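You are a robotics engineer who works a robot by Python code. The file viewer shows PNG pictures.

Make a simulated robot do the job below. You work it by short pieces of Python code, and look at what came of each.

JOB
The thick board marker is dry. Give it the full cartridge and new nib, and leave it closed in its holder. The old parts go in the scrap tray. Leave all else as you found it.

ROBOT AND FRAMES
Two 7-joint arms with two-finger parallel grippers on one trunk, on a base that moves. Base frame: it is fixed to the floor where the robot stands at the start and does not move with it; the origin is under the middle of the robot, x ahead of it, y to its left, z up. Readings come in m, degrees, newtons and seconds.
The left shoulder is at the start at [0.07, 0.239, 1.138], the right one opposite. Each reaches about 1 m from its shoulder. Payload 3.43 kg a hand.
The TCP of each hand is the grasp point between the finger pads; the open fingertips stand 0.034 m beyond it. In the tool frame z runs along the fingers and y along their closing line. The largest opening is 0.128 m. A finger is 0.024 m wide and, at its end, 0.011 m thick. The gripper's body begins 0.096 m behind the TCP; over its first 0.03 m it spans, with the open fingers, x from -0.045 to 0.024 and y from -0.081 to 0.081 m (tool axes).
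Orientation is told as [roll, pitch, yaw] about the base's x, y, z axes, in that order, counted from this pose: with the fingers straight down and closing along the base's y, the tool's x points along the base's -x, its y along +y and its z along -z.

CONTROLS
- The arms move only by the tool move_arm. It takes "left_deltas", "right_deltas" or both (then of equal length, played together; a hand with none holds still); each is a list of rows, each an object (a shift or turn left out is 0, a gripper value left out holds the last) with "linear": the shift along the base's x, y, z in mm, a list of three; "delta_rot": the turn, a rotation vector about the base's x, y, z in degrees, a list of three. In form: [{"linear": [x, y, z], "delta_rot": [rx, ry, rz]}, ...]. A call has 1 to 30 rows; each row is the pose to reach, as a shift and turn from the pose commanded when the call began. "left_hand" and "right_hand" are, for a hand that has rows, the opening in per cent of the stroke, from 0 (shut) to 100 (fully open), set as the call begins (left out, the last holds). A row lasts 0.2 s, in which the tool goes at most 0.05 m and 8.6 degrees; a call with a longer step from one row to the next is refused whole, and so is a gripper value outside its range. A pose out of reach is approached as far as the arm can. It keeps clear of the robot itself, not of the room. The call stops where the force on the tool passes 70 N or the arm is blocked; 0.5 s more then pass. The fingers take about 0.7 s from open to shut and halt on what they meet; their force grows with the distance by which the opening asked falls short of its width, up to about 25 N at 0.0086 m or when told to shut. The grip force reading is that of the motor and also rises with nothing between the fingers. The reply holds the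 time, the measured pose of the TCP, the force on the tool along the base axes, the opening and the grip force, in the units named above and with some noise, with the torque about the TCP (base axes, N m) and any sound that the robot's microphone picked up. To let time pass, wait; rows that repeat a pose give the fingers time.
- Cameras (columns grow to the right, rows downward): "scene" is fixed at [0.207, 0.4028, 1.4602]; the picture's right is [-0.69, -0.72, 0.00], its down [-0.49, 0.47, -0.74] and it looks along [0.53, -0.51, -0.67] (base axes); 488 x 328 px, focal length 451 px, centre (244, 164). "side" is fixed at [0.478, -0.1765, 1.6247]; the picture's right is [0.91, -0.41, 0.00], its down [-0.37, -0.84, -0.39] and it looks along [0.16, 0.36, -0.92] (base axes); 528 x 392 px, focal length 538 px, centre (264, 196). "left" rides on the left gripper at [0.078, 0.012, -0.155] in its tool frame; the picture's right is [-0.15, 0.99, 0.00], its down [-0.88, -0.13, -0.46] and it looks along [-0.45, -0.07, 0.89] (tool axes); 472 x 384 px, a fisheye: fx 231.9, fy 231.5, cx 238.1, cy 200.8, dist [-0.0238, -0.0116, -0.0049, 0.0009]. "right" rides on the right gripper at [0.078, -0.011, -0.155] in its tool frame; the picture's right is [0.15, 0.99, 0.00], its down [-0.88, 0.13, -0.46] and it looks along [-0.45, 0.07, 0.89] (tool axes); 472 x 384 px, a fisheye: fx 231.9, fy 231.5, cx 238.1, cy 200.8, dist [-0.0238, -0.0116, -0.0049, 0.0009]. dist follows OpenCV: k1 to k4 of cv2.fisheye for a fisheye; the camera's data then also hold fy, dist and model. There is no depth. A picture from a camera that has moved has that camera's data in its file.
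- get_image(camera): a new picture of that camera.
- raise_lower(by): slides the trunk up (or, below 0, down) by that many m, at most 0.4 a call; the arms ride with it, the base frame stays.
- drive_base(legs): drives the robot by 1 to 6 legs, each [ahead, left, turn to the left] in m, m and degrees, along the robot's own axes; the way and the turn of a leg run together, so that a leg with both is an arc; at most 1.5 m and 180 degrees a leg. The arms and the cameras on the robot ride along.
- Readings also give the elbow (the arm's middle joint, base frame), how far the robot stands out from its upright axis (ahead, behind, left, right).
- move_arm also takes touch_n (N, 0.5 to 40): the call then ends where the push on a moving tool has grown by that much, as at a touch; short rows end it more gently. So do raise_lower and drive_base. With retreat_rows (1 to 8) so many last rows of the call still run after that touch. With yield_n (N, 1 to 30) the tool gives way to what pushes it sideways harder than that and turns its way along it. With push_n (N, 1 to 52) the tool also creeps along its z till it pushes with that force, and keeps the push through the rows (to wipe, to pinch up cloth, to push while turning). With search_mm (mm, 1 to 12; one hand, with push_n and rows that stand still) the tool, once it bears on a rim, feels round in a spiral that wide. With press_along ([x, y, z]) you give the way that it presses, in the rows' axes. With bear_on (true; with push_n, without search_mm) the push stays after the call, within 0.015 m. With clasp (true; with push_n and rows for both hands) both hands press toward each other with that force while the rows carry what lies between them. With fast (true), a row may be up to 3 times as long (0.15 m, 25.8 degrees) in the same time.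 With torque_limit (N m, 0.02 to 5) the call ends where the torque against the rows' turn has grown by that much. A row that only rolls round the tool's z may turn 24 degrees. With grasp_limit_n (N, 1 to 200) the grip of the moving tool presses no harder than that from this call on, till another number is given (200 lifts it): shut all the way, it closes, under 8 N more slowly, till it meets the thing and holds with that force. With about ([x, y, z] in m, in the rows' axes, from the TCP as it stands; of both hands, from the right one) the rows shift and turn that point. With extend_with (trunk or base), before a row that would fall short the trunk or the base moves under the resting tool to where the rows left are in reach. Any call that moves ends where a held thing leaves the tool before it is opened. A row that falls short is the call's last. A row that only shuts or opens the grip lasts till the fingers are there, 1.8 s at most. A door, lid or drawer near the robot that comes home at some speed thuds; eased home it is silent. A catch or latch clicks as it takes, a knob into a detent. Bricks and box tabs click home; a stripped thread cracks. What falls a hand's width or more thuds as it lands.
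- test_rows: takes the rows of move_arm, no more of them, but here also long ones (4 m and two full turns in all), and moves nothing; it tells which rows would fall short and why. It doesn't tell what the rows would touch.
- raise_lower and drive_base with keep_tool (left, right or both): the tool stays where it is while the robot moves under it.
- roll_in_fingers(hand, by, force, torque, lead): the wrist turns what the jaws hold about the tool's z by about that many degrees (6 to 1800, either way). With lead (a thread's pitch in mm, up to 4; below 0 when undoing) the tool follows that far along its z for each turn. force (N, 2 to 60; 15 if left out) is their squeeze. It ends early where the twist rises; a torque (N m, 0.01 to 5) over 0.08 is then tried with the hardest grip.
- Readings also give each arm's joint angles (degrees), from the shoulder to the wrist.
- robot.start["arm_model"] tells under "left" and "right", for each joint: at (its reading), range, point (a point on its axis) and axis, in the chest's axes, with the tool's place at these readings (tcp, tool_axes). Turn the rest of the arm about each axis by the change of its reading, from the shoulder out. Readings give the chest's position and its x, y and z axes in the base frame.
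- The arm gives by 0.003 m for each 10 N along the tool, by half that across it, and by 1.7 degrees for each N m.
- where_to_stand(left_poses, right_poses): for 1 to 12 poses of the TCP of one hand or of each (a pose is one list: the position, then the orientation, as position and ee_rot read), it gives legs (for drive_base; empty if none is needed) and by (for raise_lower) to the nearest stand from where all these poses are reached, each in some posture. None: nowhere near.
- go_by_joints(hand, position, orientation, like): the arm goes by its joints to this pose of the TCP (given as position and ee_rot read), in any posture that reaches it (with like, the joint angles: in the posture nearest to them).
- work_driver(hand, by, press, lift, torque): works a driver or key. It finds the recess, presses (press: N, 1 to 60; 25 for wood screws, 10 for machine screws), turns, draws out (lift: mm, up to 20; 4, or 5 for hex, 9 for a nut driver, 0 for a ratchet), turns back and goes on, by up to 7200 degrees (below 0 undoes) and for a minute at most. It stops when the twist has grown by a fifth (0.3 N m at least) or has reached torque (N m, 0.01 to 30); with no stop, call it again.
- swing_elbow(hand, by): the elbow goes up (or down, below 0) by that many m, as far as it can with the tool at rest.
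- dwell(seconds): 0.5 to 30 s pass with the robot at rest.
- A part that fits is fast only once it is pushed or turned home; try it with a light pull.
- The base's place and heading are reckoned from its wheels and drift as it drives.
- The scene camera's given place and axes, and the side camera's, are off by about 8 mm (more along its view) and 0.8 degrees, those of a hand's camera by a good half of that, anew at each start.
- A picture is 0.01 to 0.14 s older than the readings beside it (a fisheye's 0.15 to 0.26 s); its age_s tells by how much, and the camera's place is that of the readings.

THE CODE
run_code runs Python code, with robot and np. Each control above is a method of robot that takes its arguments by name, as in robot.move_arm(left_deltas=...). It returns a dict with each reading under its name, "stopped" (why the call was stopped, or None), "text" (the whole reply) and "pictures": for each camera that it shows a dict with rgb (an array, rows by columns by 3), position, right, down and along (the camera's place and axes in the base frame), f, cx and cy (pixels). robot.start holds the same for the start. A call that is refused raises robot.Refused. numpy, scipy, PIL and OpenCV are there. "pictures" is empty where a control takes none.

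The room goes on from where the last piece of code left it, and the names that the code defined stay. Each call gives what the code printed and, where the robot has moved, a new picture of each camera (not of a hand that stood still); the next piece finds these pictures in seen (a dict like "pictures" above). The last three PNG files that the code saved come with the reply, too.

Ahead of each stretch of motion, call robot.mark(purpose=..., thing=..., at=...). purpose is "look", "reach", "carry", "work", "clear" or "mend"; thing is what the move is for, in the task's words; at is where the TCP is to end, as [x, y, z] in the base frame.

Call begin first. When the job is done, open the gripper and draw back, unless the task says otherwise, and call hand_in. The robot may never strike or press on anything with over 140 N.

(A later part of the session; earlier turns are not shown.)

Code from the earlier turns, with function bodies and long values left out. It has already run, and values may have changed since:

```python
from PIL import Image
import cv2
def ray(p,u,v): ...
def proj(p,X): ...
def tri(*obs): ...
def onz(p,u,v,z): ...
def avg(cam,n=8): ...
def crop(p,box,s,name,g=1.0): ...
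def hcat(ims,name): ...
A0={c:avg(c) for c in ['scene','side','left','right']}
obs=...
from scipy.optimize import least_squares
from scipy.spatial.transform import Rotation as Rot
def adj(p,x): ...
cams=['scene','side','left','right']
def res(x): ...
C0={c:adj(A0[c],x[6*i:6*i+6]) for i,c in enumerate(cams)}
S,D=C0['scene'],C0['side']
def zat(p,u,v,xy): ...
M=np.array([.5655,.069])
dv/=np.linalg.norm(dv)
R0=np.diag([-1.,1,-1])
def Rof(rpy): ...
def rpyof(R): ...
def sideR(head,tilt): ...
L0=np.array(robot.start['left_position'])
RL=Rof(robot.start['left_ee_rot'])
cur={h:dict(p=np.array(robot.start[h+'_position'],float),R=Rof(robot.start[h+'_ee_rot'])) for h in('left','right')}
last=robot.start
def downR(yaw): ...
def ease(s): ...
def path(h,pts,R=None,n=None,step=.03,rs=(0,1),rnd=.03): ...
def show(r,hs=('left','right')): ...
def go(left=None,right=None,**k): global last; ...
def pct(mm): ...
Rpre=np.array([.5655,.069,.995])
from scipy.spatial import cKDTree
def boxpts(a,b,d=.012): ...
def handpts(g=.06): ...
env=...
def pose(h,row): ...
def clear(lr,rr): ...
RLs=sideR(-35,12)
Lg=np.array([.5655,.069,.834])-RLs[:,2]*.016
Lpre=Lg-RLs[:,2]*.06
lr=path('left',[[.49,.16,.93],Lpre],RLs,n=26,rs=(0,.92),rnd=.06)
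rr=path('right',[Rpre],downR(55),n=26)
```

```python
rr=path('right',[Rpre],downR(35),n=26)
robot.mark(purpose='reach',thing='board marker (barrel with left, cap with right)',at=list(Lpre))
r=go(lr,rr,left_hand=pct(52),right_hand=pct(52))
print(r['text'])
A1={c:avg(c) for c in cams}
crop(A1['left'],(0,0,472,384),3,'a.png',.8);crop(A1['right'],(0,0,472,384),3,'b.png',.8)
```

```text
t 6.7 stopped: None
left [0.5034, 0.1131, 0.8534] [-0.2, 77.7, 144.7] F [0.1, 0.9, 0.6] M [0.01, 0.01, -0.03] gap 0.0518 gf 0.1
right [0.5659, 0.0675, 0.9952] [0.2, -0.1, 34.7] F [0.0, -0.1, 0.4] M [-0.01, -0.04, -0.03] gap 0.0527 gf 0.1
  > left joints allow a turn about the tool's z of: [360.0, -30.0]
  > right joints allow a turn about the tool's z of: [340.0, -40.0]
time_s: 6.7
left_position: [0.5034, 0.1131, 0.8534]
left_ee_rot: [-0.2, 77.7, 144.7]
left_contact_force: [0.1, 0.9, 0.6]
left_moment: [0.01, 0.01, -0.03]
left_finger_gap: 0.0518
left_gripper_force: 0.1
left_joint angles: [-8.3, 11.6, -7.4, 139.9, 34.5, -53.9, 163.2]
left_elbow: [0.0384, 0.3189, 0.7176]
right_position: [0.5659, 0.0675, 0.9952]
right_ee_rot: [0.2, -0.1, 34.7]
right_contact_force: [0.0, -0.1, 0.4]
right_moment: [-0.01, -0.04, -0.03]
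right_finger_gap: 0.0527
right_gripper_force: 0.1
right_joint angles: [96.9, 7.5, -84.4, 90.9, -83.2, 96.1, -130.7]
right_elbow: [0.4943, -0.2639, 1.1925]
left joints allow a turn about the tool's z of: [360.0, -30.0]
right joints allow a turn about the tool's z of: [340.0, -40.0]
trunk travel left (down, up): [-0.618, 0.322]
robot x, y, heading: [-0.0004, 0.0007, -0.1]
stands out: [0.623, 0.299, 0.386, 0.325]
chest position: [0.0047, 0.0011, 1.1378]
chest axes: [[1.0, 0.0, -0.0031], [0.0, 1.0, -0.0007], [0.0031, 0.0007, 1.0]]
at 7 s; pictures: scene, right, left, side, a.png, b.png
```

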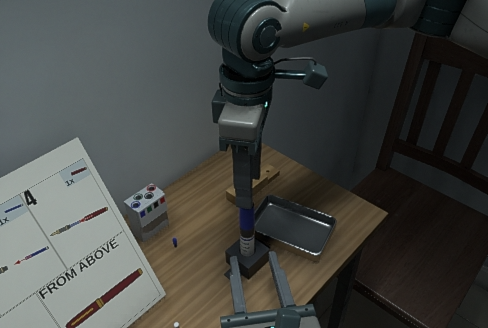

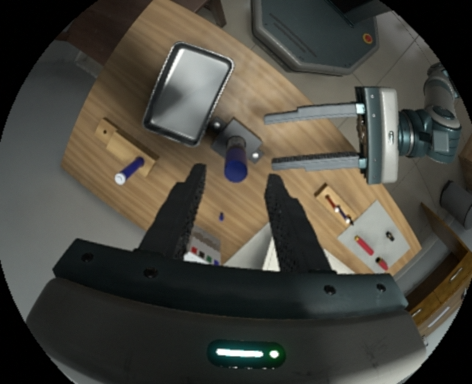

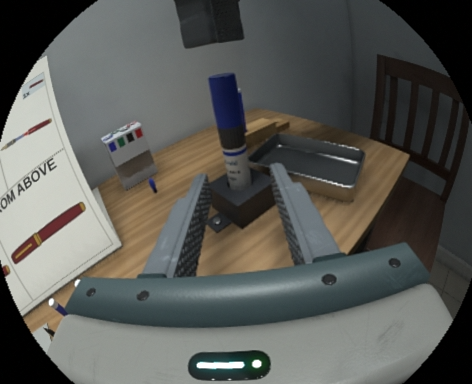

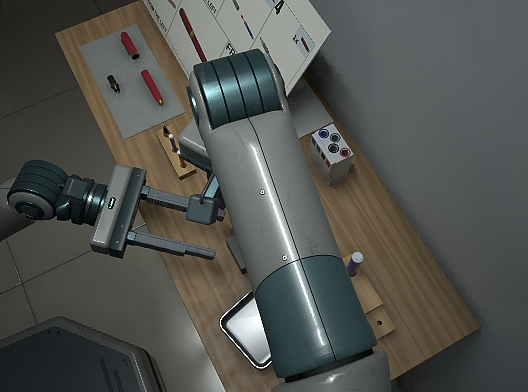

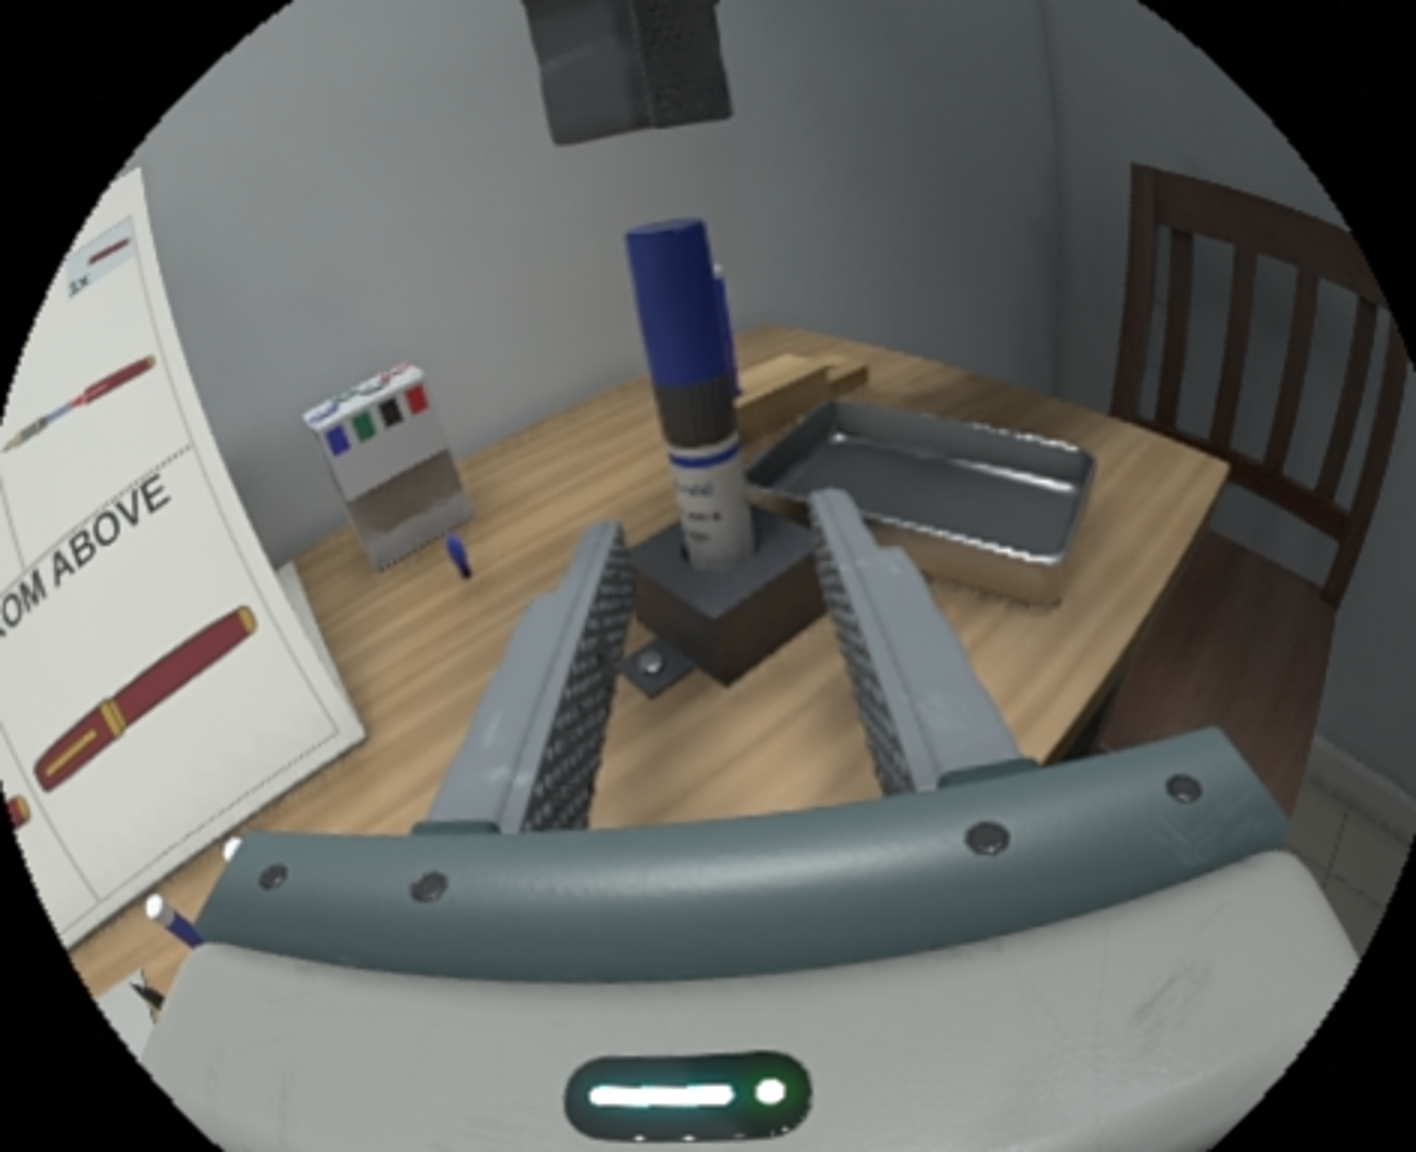

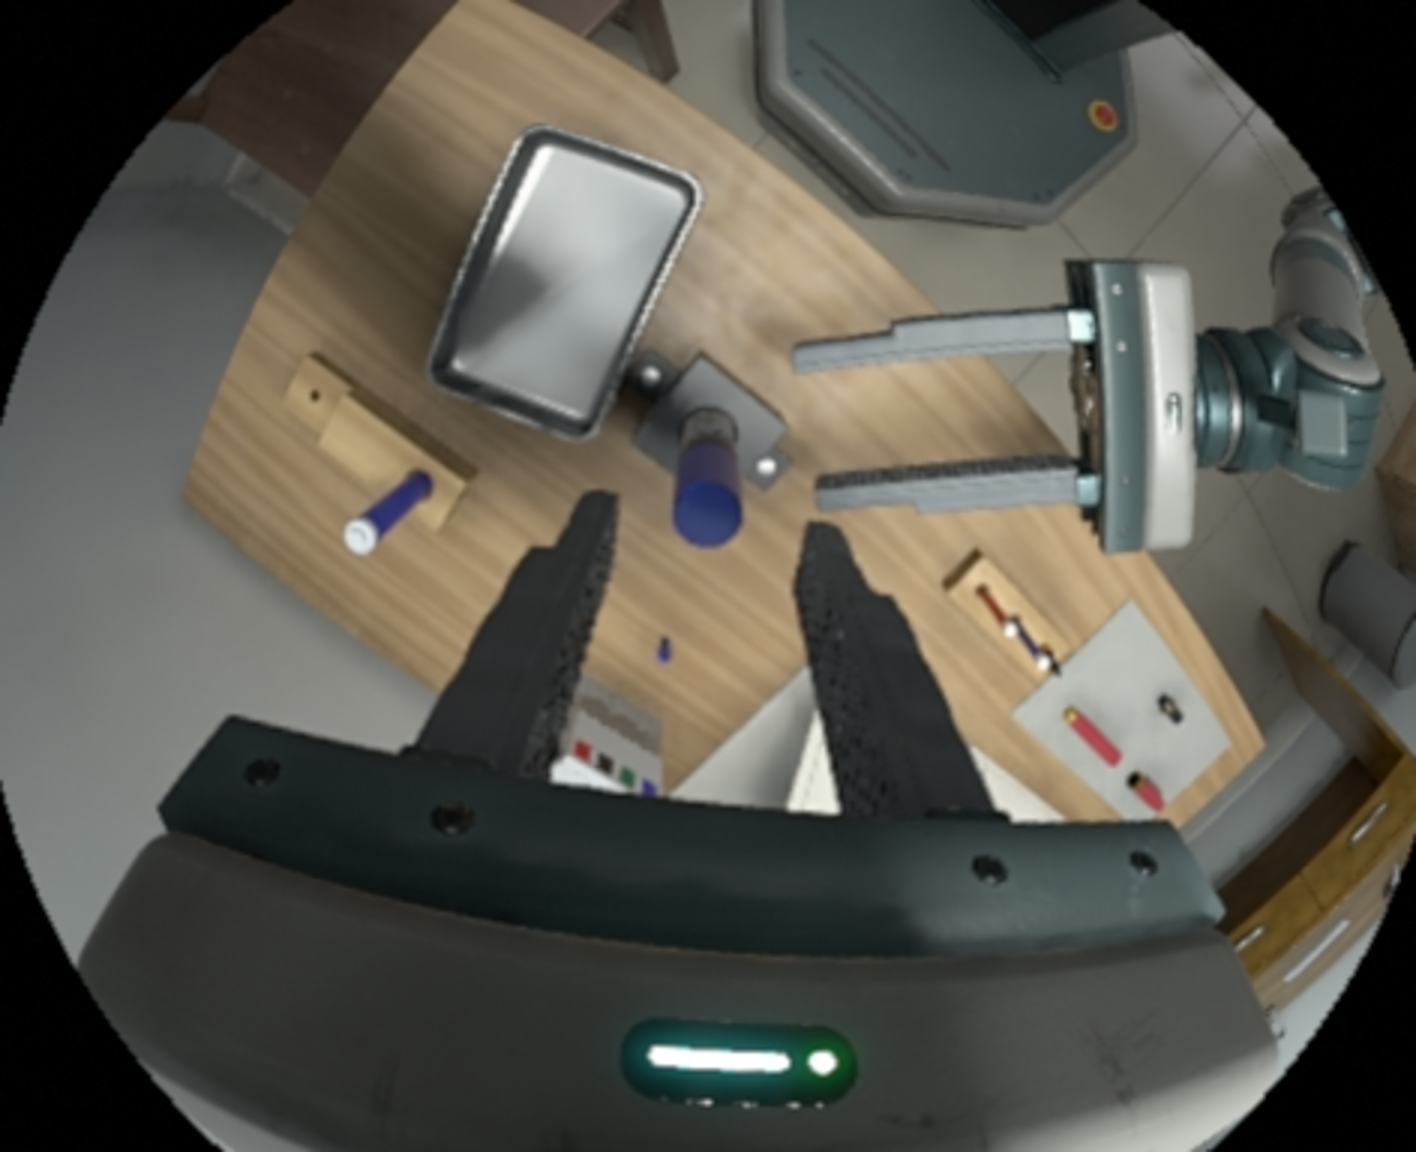

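```python
r1=r
crop(A1['left'],(140,60,310,240),7,'a.png',.7);crop(A1['right'],(185,105,300,215),10,'b.png',.6)
crop(A1['scene'],(200,170,320,300),8,'c.png',.6)
for h in('left','right'):
    p=np.array(r[h+'_position']);R=Rof(r[h+'_ee_rot']);g=r[h+'_finger_gap']
    print(h,R.T@(A1[h]['position']-p),[ (sx,sy,proj(A1[h],p+R@[sx*.012,sy*g/2,.034]).round(1)) for sx in(1,-1) for sy in(1,-1)])
    print(proj(A1[h],[.5661,.0691,.9299]),proj(A1[h],[.6836,.1433,.778]))
```

```text
left [ 0.07804371  0.01177443 -0.15423476] [(1, 1, array([265.9, 166.6])), (1, -1, array([206.7, 174.8])), (-1, 1, array([268.5, 191.6])), (-1, -1, array([212. , 199.1]))]
[222.98841924  80.30966862] [157.49924384 195.42159082]
right [ 0.07781529 -0.01192766 -0.15407862] [(1, 1, array([270.5, 174.8])), (1, -1, array([210.3, 166.4])), (-1, 1, array([265.2, 199.1])), (-1, -1, array([207.6, 191.4]))]
[239.3639365  172.15715075] [224.41201974 213.24307336]
at 7 s; pictures: a.png, b.png, c.png
```

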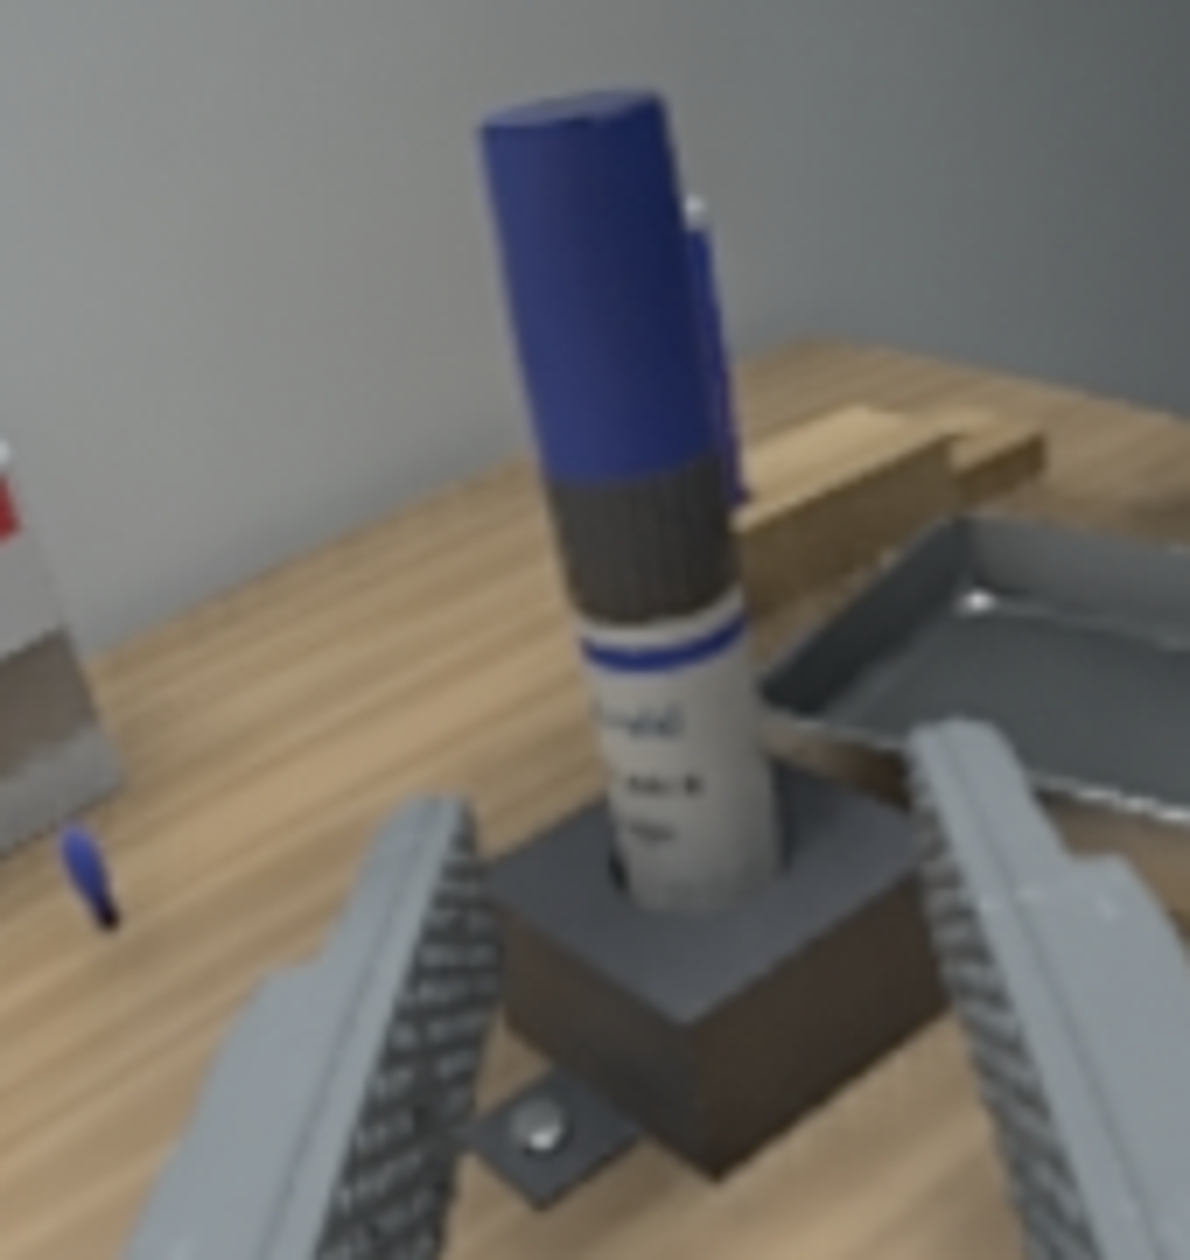

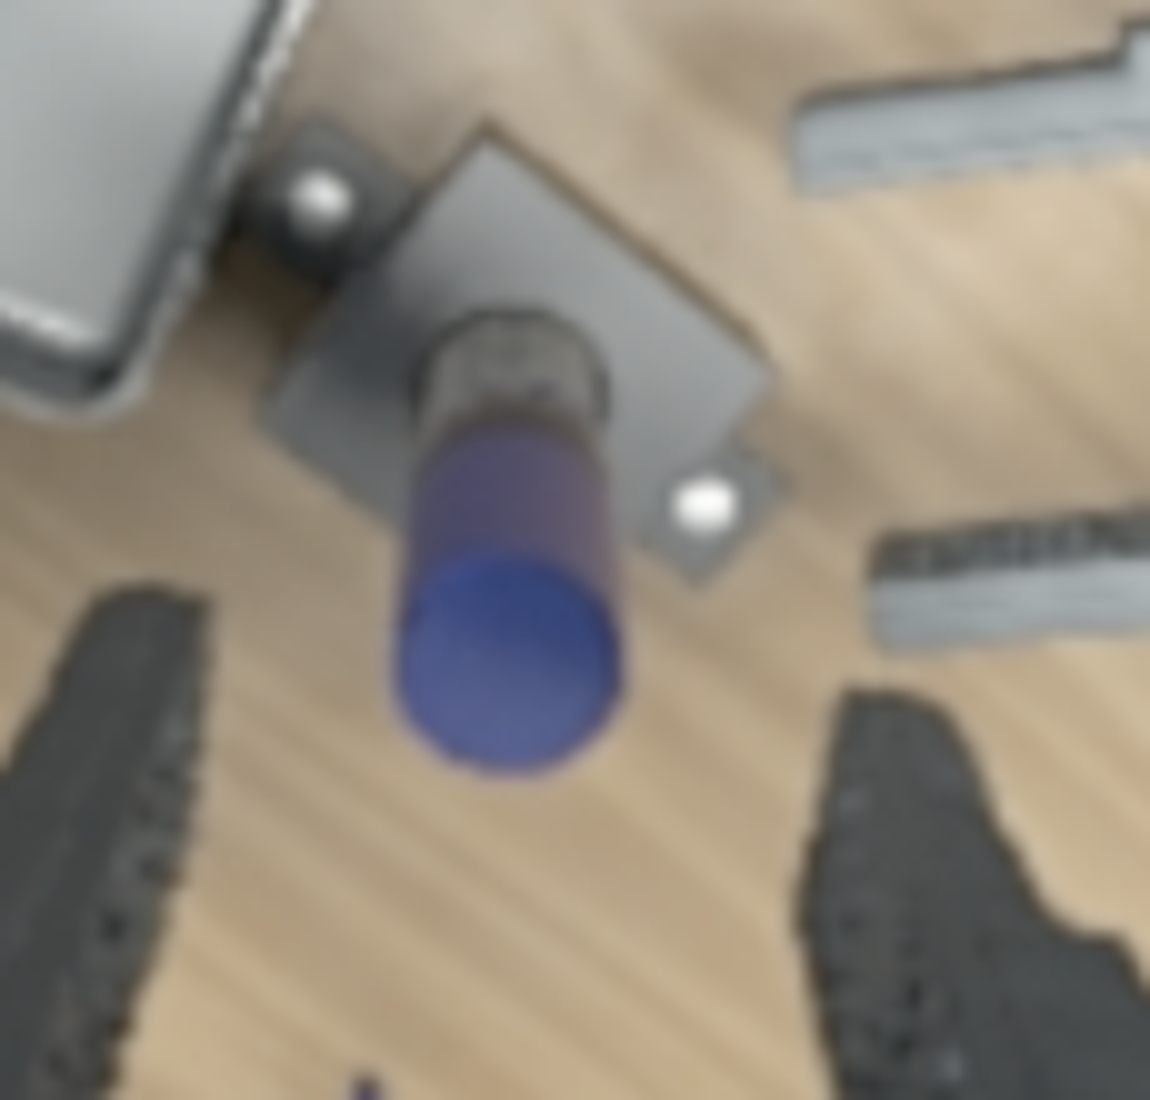

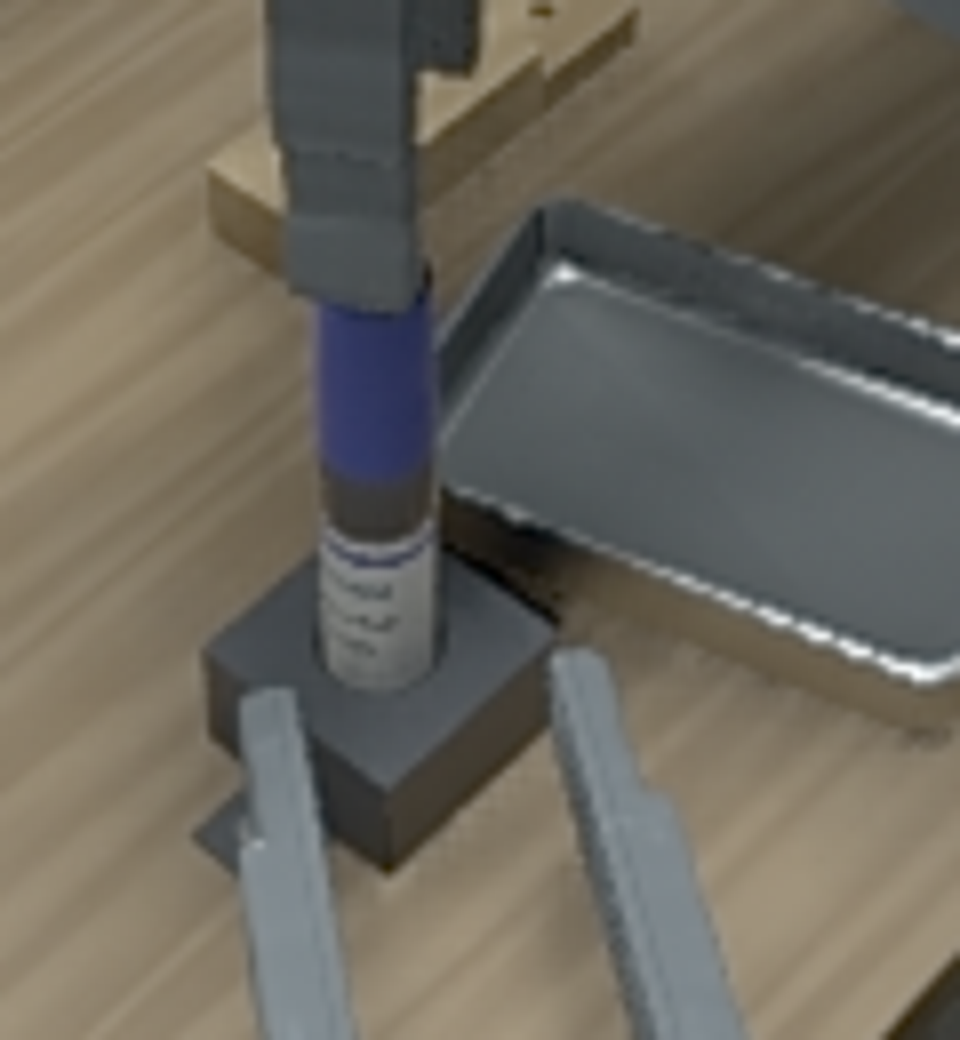

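```python
OB=[(A0[c],c,n,uv,.6) for n,o in obs.items() for c,uv in o.items()]
OB+=[(A0['side'],'side','h+-',(273.2,252.8),.6)]
for n,uv in {'captop':(221.6,75.7),'h-+':(238,206),'h-+b':(242.6,229),'h++':(209.1,184.3),'screwL':(217.1,220.3),'nibtop':(150.3,178),'nibbot':(155.4,191.7),'tablecorner':(409.7,154.7),'easel':(122,246)}.items():OB.append((A1['left'],'left',n,uv,.5))
for n,uv in {'captop':(235.8,171.5),'h--':(233.5,118.7),'h-+':(262.5,143),'h+-':(210.8,147),'screwL':(255.5,155.3),'screwR':(217.2,124.6),'carttop':(120.3,178.7),'nibhole':(105,132),'nibbot':(221.4,213.6),'nibtop':(221.3,219.7),'tablecorner2':(61.3,165)}.items():OB.append((A1['right'],'right',n,uv,.5))
FT=[(A1['left'],'left',r1,'left',1,(270,164)),(A1['left'],'left',r1,'left',-1,(206.7,173.9)),(A1['right'],'right',r1,'right',-1,(206.3,164.7)),(A1['right'],'right',r1,'right',1,(269,173.8)),
(A1['right'],'right',r1,'left',1,(265,124.7)),(A1['right'],'right',r1,'left',-1,(272,163.3)),(A1['scene'],'scene',r1,'left',-1,(236.9,256.1)),(A1['scene'],'scene',r1,'left',1,(269,251.9)),(A1['left'],'left',r1,'right',-1,(244.3,38.7))]
def adjc(p,x):
    B=np.c_[p['right'],p['down'],p['along']];return adj(p,np.r_[B@x[:3],B@x[3:6]])
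def BA():
    global CX,PT
    names=sorted({o[2] for o in OB})
    def res(x,pr=False):
        r=[]
        for i,c in enumerate(cams):
            s=1 if i<2 else .55
            r+=list(x[6*i:6*i+3]/(.005*s))+list(x[6*i+3:6*i+6]/(np.radians(.5)*s))
        r+=list(x[24:27]/.001)
        for p,c,n,uv,sg in OB:
            i=cams.index(c);j=names.index(n);e=proj(adjc(p,x[6*i:6*i+6]),x[27+3*j:30+3*j])-uv;r+=list(e/sg)
            if pr and abs(e).max()>.9:print('res',c,n,e.round(1))
        for p,c,rd,h,sy,uv in FT:
            i=cams.index(c);X=np.array(rd[h+'_position'])+Rof(rd[h+'_ee_rot'])@[.012+x[24],sy*(rd[h+'_finger_gap']/2+x[25]),.034+x[26]]
            e=proj(adjc(p,x[6*i:6*i+6]),X)-uv;r+=list(e/.5)
            if pr:print('ft',c,h,sy,e.round(1))
        return np.array(r)
    x0=np.r_[np.zeros(27),np.concatenate([tri(*[(o[0],*o[3]) for o in OB if o[2]==n])[0] for n in names])]
    s=least_squares(res,x0,loss='soft_l1',x_scale=.001,max_nfev=30);x=s.x;print(s.cost,x[24:27]*1000);res(x,True)
    CX={c:x[6*i:6*i+6] for i,c in enumerate(cams)};PT={n:x[27+3*j:30+3*j] for j,n in enumerate(names)}
    for c in cams:print(c,(CX[c][:3]*1000).round(1),np.degrees(CX[c][3:]).round(2))
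    for n in names:print(n,PT[n].round(4))
BA()
```

```text
33.382461097320686 [-1.18458258  0.95803375 -0.25568484]
res side h-+ [-0. -1.]
res scene h++ [ 1.4 -0.7]
res left h++ [-1.   0.2]
res side easel [-1.   0.1]
res left easel [1.2 0.1]
ft left left 1 [0.  0.4]
ft left left -1 [ 0.1 -0.8]
ft right right -1 [ 0.  -0.6]
ft right right 1 [-0.  -0.4]
ft right left 1 [0.4 0.3]
ft right left -1 [-0.2  0.8]
ft scene left -1 [-0.4  0.3]
ft scene left 1 [0.  0.5]
ft left right -1 [-2.   0.1]
scene [-4.6  2.   1.9] [ 0.53 -0.75  0.08]
side [2.5 0.9 1. ] [ 0.02  0.24 -0.26]
left [-1.   1.4  6.1] [-0.19 -0.18 -0.08]
right [2.4 2.3 1.1] [-0.11  0.01 -0.5 ]
captop [0.5694 0.0701 0.9294]
carttop [ 0.6977 -0.0291  0.8798]
easel [0.6146 0.2192 0.7814]
h++ [0.5937 0.0975 0.8118]
h+- [0.5992 0.0447 0.8086]
h-+ [0.5404 0.0951 0.8113]
h-+b [0.5412 0.0944 0.7772]
h-- [0.5439 0.0397 0.8119]
nibbot [0.6875 0.1442 0.7797]
nibhole [ 0.7044 -0.1175  0.7928]
nibtop [0.6862 0.144  0.805 ]
rack-+ [ 0.6778 -0.0085  0.804 ]
screwL [0.5657 0.1098 0.7838]
screwR [0.5716 0.0294 0.7816]
tablecorner [ 0.4608 -0.2162  0.7781]
tablecorner2 [ 0.8506 -0.188   0.7732]
at 7 s; pictures: none, as the robot has not moved
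```

```python
def sync(h,r=None):
    r=r or last;cur[h]=dict(p=np.array(r[h+'_position'],float),R=Rof(r[h+'_ee_rot']))
def cam(c,n=6): return adjc(avg(c,n),CX[c])
Z=[dict(linear=[0,0,0],delta_rot=[0,0,0])]
sync('left');sync('right')
M=np.array([.5692,.0698])
Lg=np.r_[M,.835]-RLs[:,2]*.014
robot.mark(purpose='reach',thing='board marker (barrel with left, cap with right)',at=list(Lg))
go(path('left',[Lg],RLs,n=6),path('right',[np.r_[M,.931]],downR(35),n=6))
r=go(Z,left_hand=0)
```

```text
t 8.4 stopped: None
left [0.558, 0.0763, 0.836] [0.5, 78.3, 145.4] F [0.6, 0.4, -0.7] M [0.01, -0.01, 0.02] gap 0.0518 gf 0.1
right [0.5712, 0.0699, 0.9325] [-0.2, 0.1, 35.2] F [0.1, 0.3, 0.2] M [0.02, -0.02, 0.0] gap 0.0527 gf 0.1
  > left joints allow a turn about the tool's z of: [360.0, -20.0]
  > right joints allow a turn about the tool's z of: [300.0, -40.0]
t 8.9 stopped: None
left [0.558, 0.0776, 0.8357] [0.9, 78.1, 145.8] F [-0.8, -0.7, 0.1] M [-0.02, 0.02, -0.02] gap 0.0223 gf 25.5
right [0.5711, 0.07, 0.9323] [-0.2, 0.1, 35.2] F [-0.2, -0.6, -0.1] M [0.0, 0.0, 0.0] gap 0.0527 gf 0.1
  > left joints allow a turn about the tool's z of: [360.0, -20.0]
at 9 s; pictures: scene, right, left, side
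```

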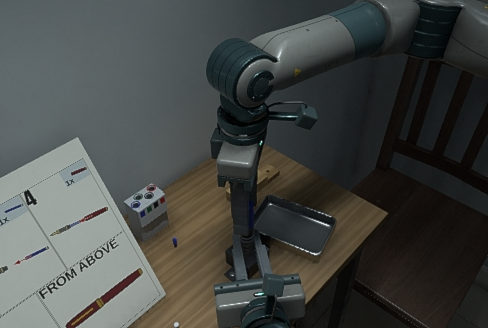

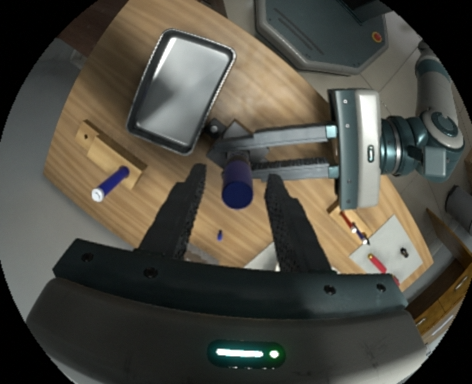

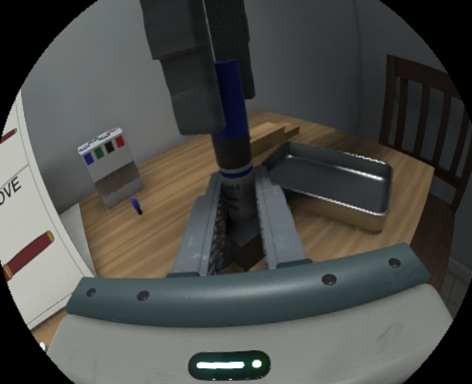

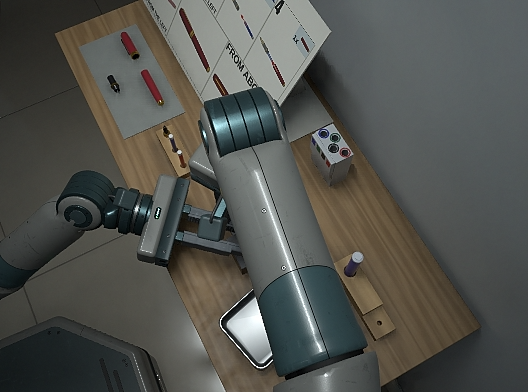

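```python
from PIL import ImageDraw
def projN(p,X):
    d=X-np.array(p['position']);c=np.stack([d@p['right'],d@p['down'],d@p['along']],-1)
    if p.get('model')=='fisheye':
        r=np.hypot(c[...,0],c[...,1])+1e-12;th=np.arctan2(r,c[...,2]);k=p['dist']
        td=th*(1+k[0]*th**2+k[1]*th**4+k[2]*th**6+k[3]*th**8)
        return p['cx']+p['f']*td*c[...,0]/r,p['cy']+p['fy']*td*c[...,1]/r
    return p['cx']+p['f']*c[...,0]/c[...,2],p['cy']+p['f']*c[...,1]/c[...,2]
def samp(p,X,g):
    u,v=projN(p,X);a=cv2.remap(np.asarray(p['rgb'],np.float32),(u-.5).astype(np.float32),(v-.5).astype(np.float32),cv2.INTER_CUBIC)
    return Image.fromarray((255*np.clip(a/255,0,1)**g).astype(np.uint8))
def vview(p,xy,z0,z1,w=25,s=10,g=.6):
    d=np.array(xy)[:2]-p['position'][:2];d/=np.linalg.norm(d);e=np.array([d[1],-d[0],0])
    a=((np.arange(2*w*s)+.5)/s-w)/1000;z=z1-(np.arange(int(round((z1-z0)*1000*s)))+.5)/s/1000
    X=np.r_[xy[:2],0]+a[None,:,None]*e+z[:,None,None]*np.array([0,0,1.])
    im=samp(p,X,g);D=ImageDraw.Draw(im)
    for zz in range(int(np.ceil(z0*200))*5,int(z1*1000)+1,5):
        y=(z1*1000-zz)*s;D.text((2,y-5),str(zz),fill='yellow')
        for aa in range(-(w//5)*5,w+1,5):
            x=(aa+w)*s;D.rectangle([x-1,y-1,x,y],fill='red' if aa==0 else 'yellow')
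    print('view right dir',e.round(3));return im
def hview(p,xy,z,w=25,s=10,g=.6):
    a=((np.arange(2*w*s)+.5)/s-w)/1000
    X=np.r_[xy[:2],z]+a[None,:,None]*np.array([1.,0,0])-a[:,None,None]*np.array([0,1.,0])
    im=samp(p,X,g);D=ImageDraw.Draw(im)
    for i in range(-(w//5)*5,w+1,5):
        for j in range(-(w//5)*5,w+1,5):
            x,y=(i+w)*s,(j+w)*s;D.rectangle([x-1,y-1,x,y],fill='red' if i==0 or j==0 else 'yellow')
    return im
def up(*zs): return [dict(linear=[0,0,z]) for z in zs]
i0=vview(cam('left'),M,.84,.95)
robot.mark(purpose='work',thing='marker cap: pull off',at=[.5692,.0698,.99])
r=go(None,[dict(linear=[-1.5,0,0])],right_hand=0);rcap=r
Lc=cam('left');Rc=cam('right');i1=vview(Lc,M,.84,.95)
r=go(None,up(2,5,9,14,20))
i2=vview(cam('left'),M,.84,.95);hcat([i0,i1,i2],'a.png')
```

```text
view right dir [-0.525 -0.851  0.   ]
t 9.7 stopped: None
left [0.5574, 0.0782, 0.8364] [0.4, 78.3, 145.0] F [-1.6, -1.3, 0.1] M [-0.04, -0.16, -0.04] gap 0.0223 gf 25.2
right [0.569, 0.0702, 0.9328] [-0.1, -0.2, 35.2] F [1.4, 2.1, 1.8] M [0.06, -0.1, -0.04] gap 0.0248 gf 25.0
  > right joints allow a turn about the tool's z of: [300.0, -40.0]
view right dir [-0.521 -0.854  0.   ]
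t 11.1 stopped: None
left [0.5578, 0.0787, 0.8364] [1.1, 78.2, 146.0] F [0.2, -0.8, 0.4] M [0.03, 0.0, 0.0] gap 0.0223 gf 24.9
right [0.5678, 0.0704, 0.9525] [-0.2, 0.2, 35.1] F [-0.2, 0.5, 0.2] M [0.0, 0.01, 0.0] gap 0.0244 gf 24.7
  > right joints allow a turn about the tool's z of: [340.0, -40.0]
  > heard: pop
view right dir [-0.524 -0.852  0.   ]
at 11 s; pictures: scene, right, side, a.png
```

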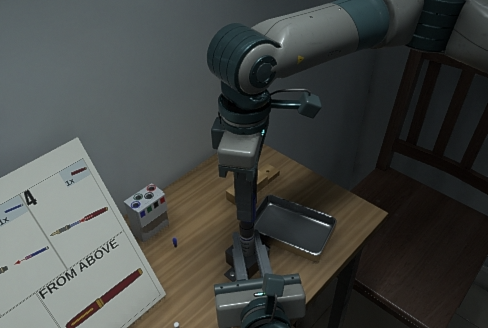

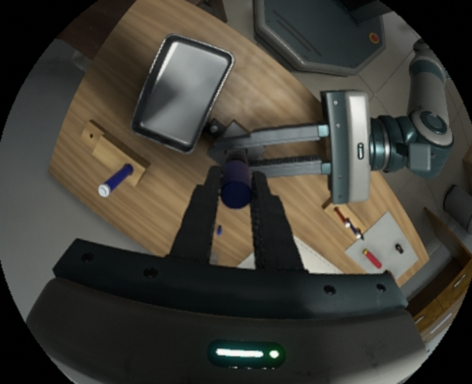

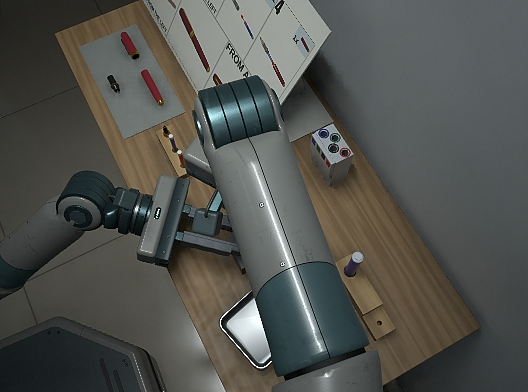

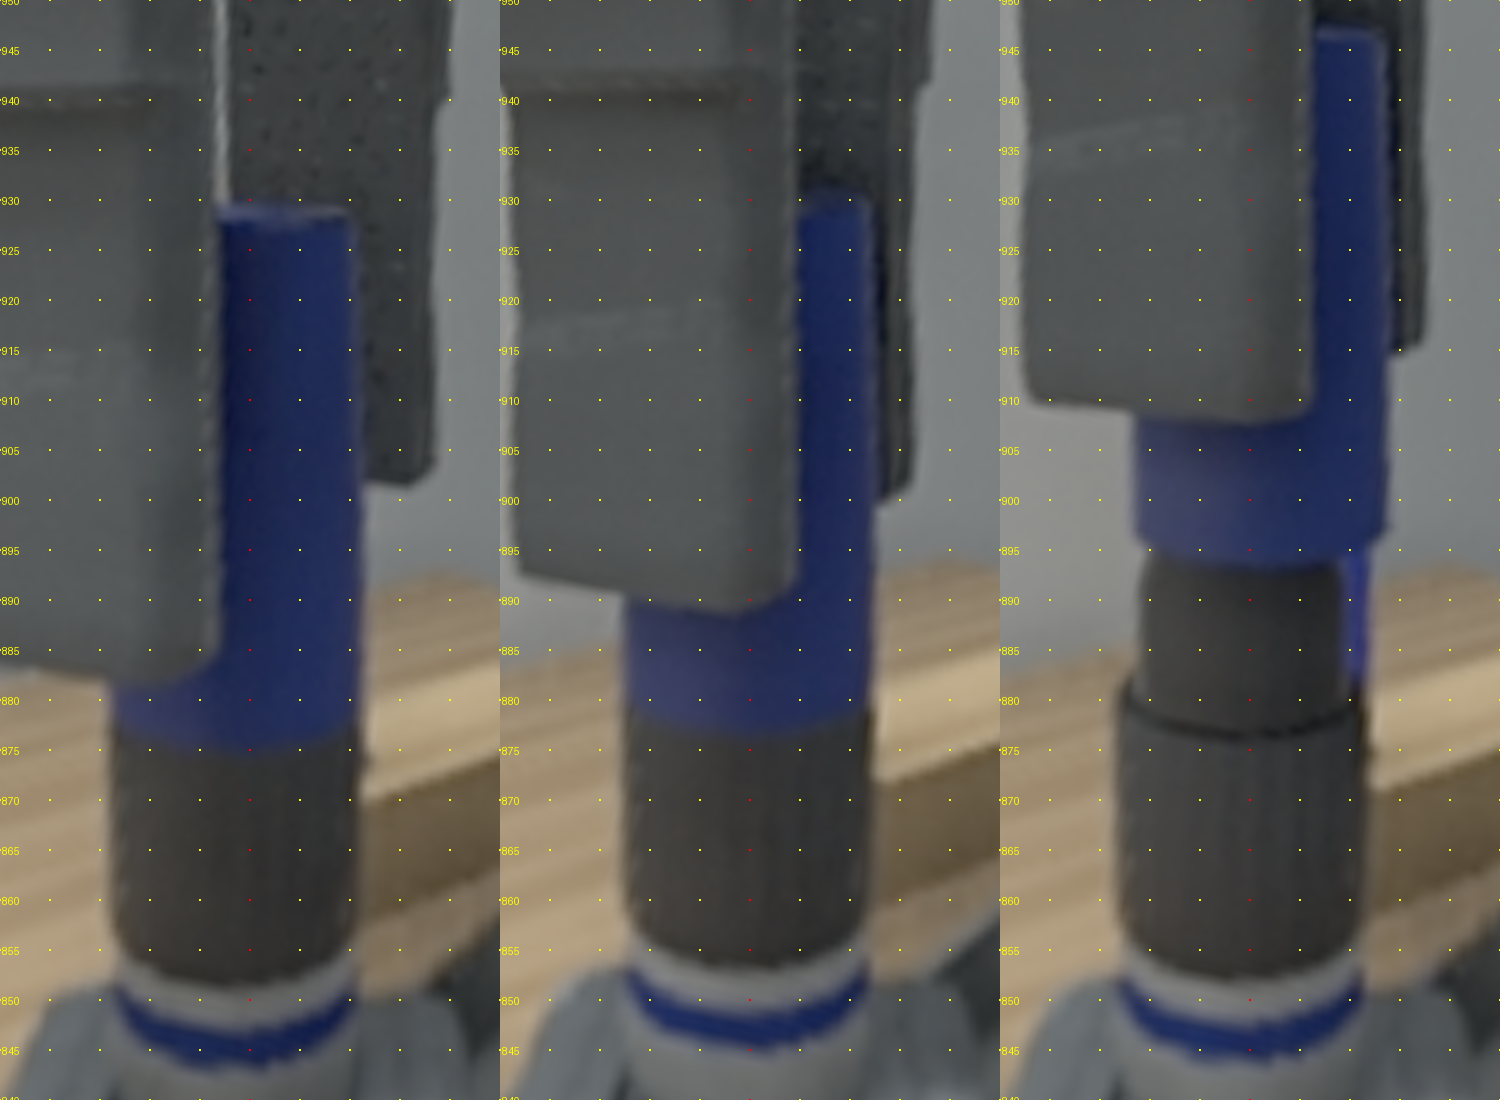

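```python
sync('right')
CAP=np.array([.638,.103])
print(robot.test_rows(right_deltas=path('right',[[.687,.144,.82]]))['text'])
robot.mark(purpose='carry',thing='marker cap to the table',at=[*CAP,.832])
p=cur['right']['p']
r=go(None,path('right',[[p[0],p[1],1.005],[*CAP,1.005],[*CAP,.843]],rnd=.022,n=14))
r=go(None,up(-5,-10,-15,-18),touch_n=2)
L2=cam('left')
hcat([vview(L2,M,.84,.94),vview(L2,CAP,.76,.86)],'a.png')
```

```text
every row is in reach
t 14.5 stopped: None
left [0.5578, 0.0787, 0.8364] [1.0, 78.3, 145.9] F [0.9, 0.2, 0.0] M [-0.01, 0.0, -0.02] gap 0.0223 gf 25.4
right [0.6369, 0.1034, 0.8425] [-0.2, 0.2, 35.1] F [0.1, -0.2, -0.4] M [0.03, 0.03, 0.0] gap 0.0244 gf 25.5
  > right joints allow a turn about the tool's z of: [330.0, -20.0]
t 16.0 stopped: stopped in row 4 (right hand): the force on the tool changed by as much as was asked; the commanded pose now lies on the row's line, as far along as the tool got
left [0.5579, 0.0786, 0.8364] [1.2, 78.2, 146.1] F [0.3, 0.6, 0.3] M [-0.01, -0.01, 0.0] gap 0.0223 gf 25.1
right [0.6369, 0.1031, 0.8292] [-0.1, 0.2, 35.1] F [-0.5, 1.1, 1.1] M [0.01, 0.06, 0.03] gap 0.0244 gf 25.1
  > right joints allow a turn about the tool's z of: [320.0, -20.0]
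  > stopped in row 4 (right hand): the force on the tool changed by as much as was asked; the commanded pose now lies on the row's line, as far along as the tool got
view right dir [-0.524 -0.852  0.   ]
view right dir [-0.22  -0.975  0.   ]
at 16 s; pictures: scene, right, side, a.png
```

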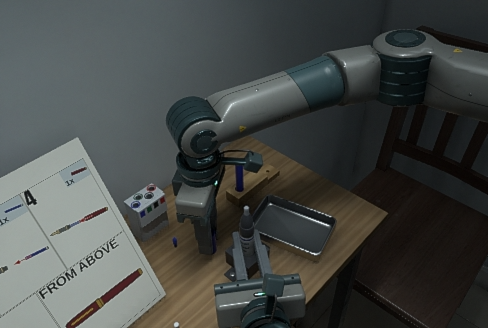

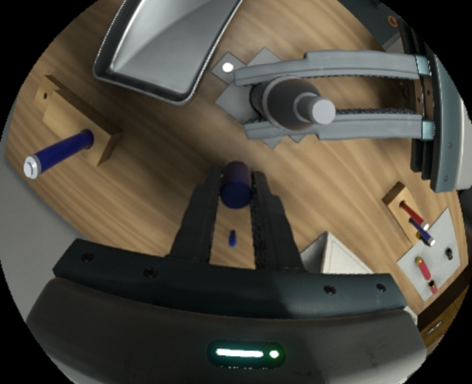

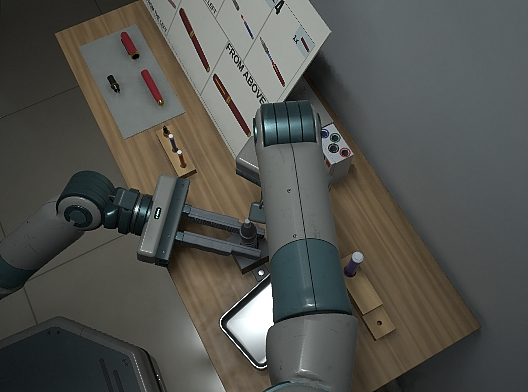

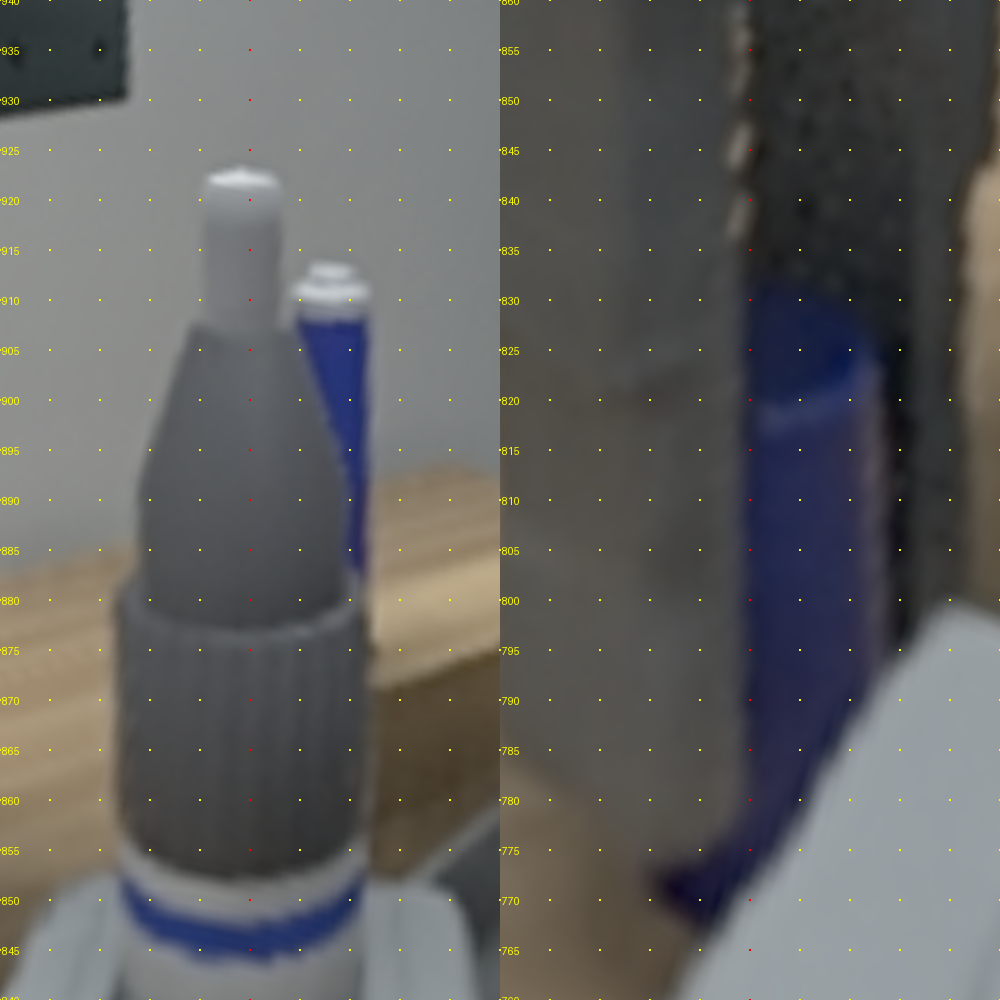

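```python
rcapset=r
R2=cam('right');S2=cam('scene');D2=cam('side')
hcat([vview(R2,M,.84,.94),vview(S2,M,.84,.94),vview(D2,M,.84,.94)],'a.png')
NB=PT['nibbot'][:2]
hcat([vview(R2,NB,.76,.83,w=15,s=12),vview(L2,NB,.76,.83,w=15,s=12),vview(S2,NB,.76,.83,w=15,s=12),vview(D2,NB,.76,.83,w=15,s=12)],'b.png')
crop(R2,(10,40,360,260),4,'c.png',.7)
```

```text
view right dir [0.848 0.53  0.   ]
view right dir [-0.684 -0.73   0.   ]
view right dir [ 0.941 -0.338  0.   ]
view right dir [ 0.658 -0.753  0.   ]
view right dir [-0.01 -1.    0.  ]
view right dir [-0.481 -0.877  0.   ]
view right dir [ 0.841 -0.541  0.   ]
at 16 s; pictures: a.png, b.png, c.png
```

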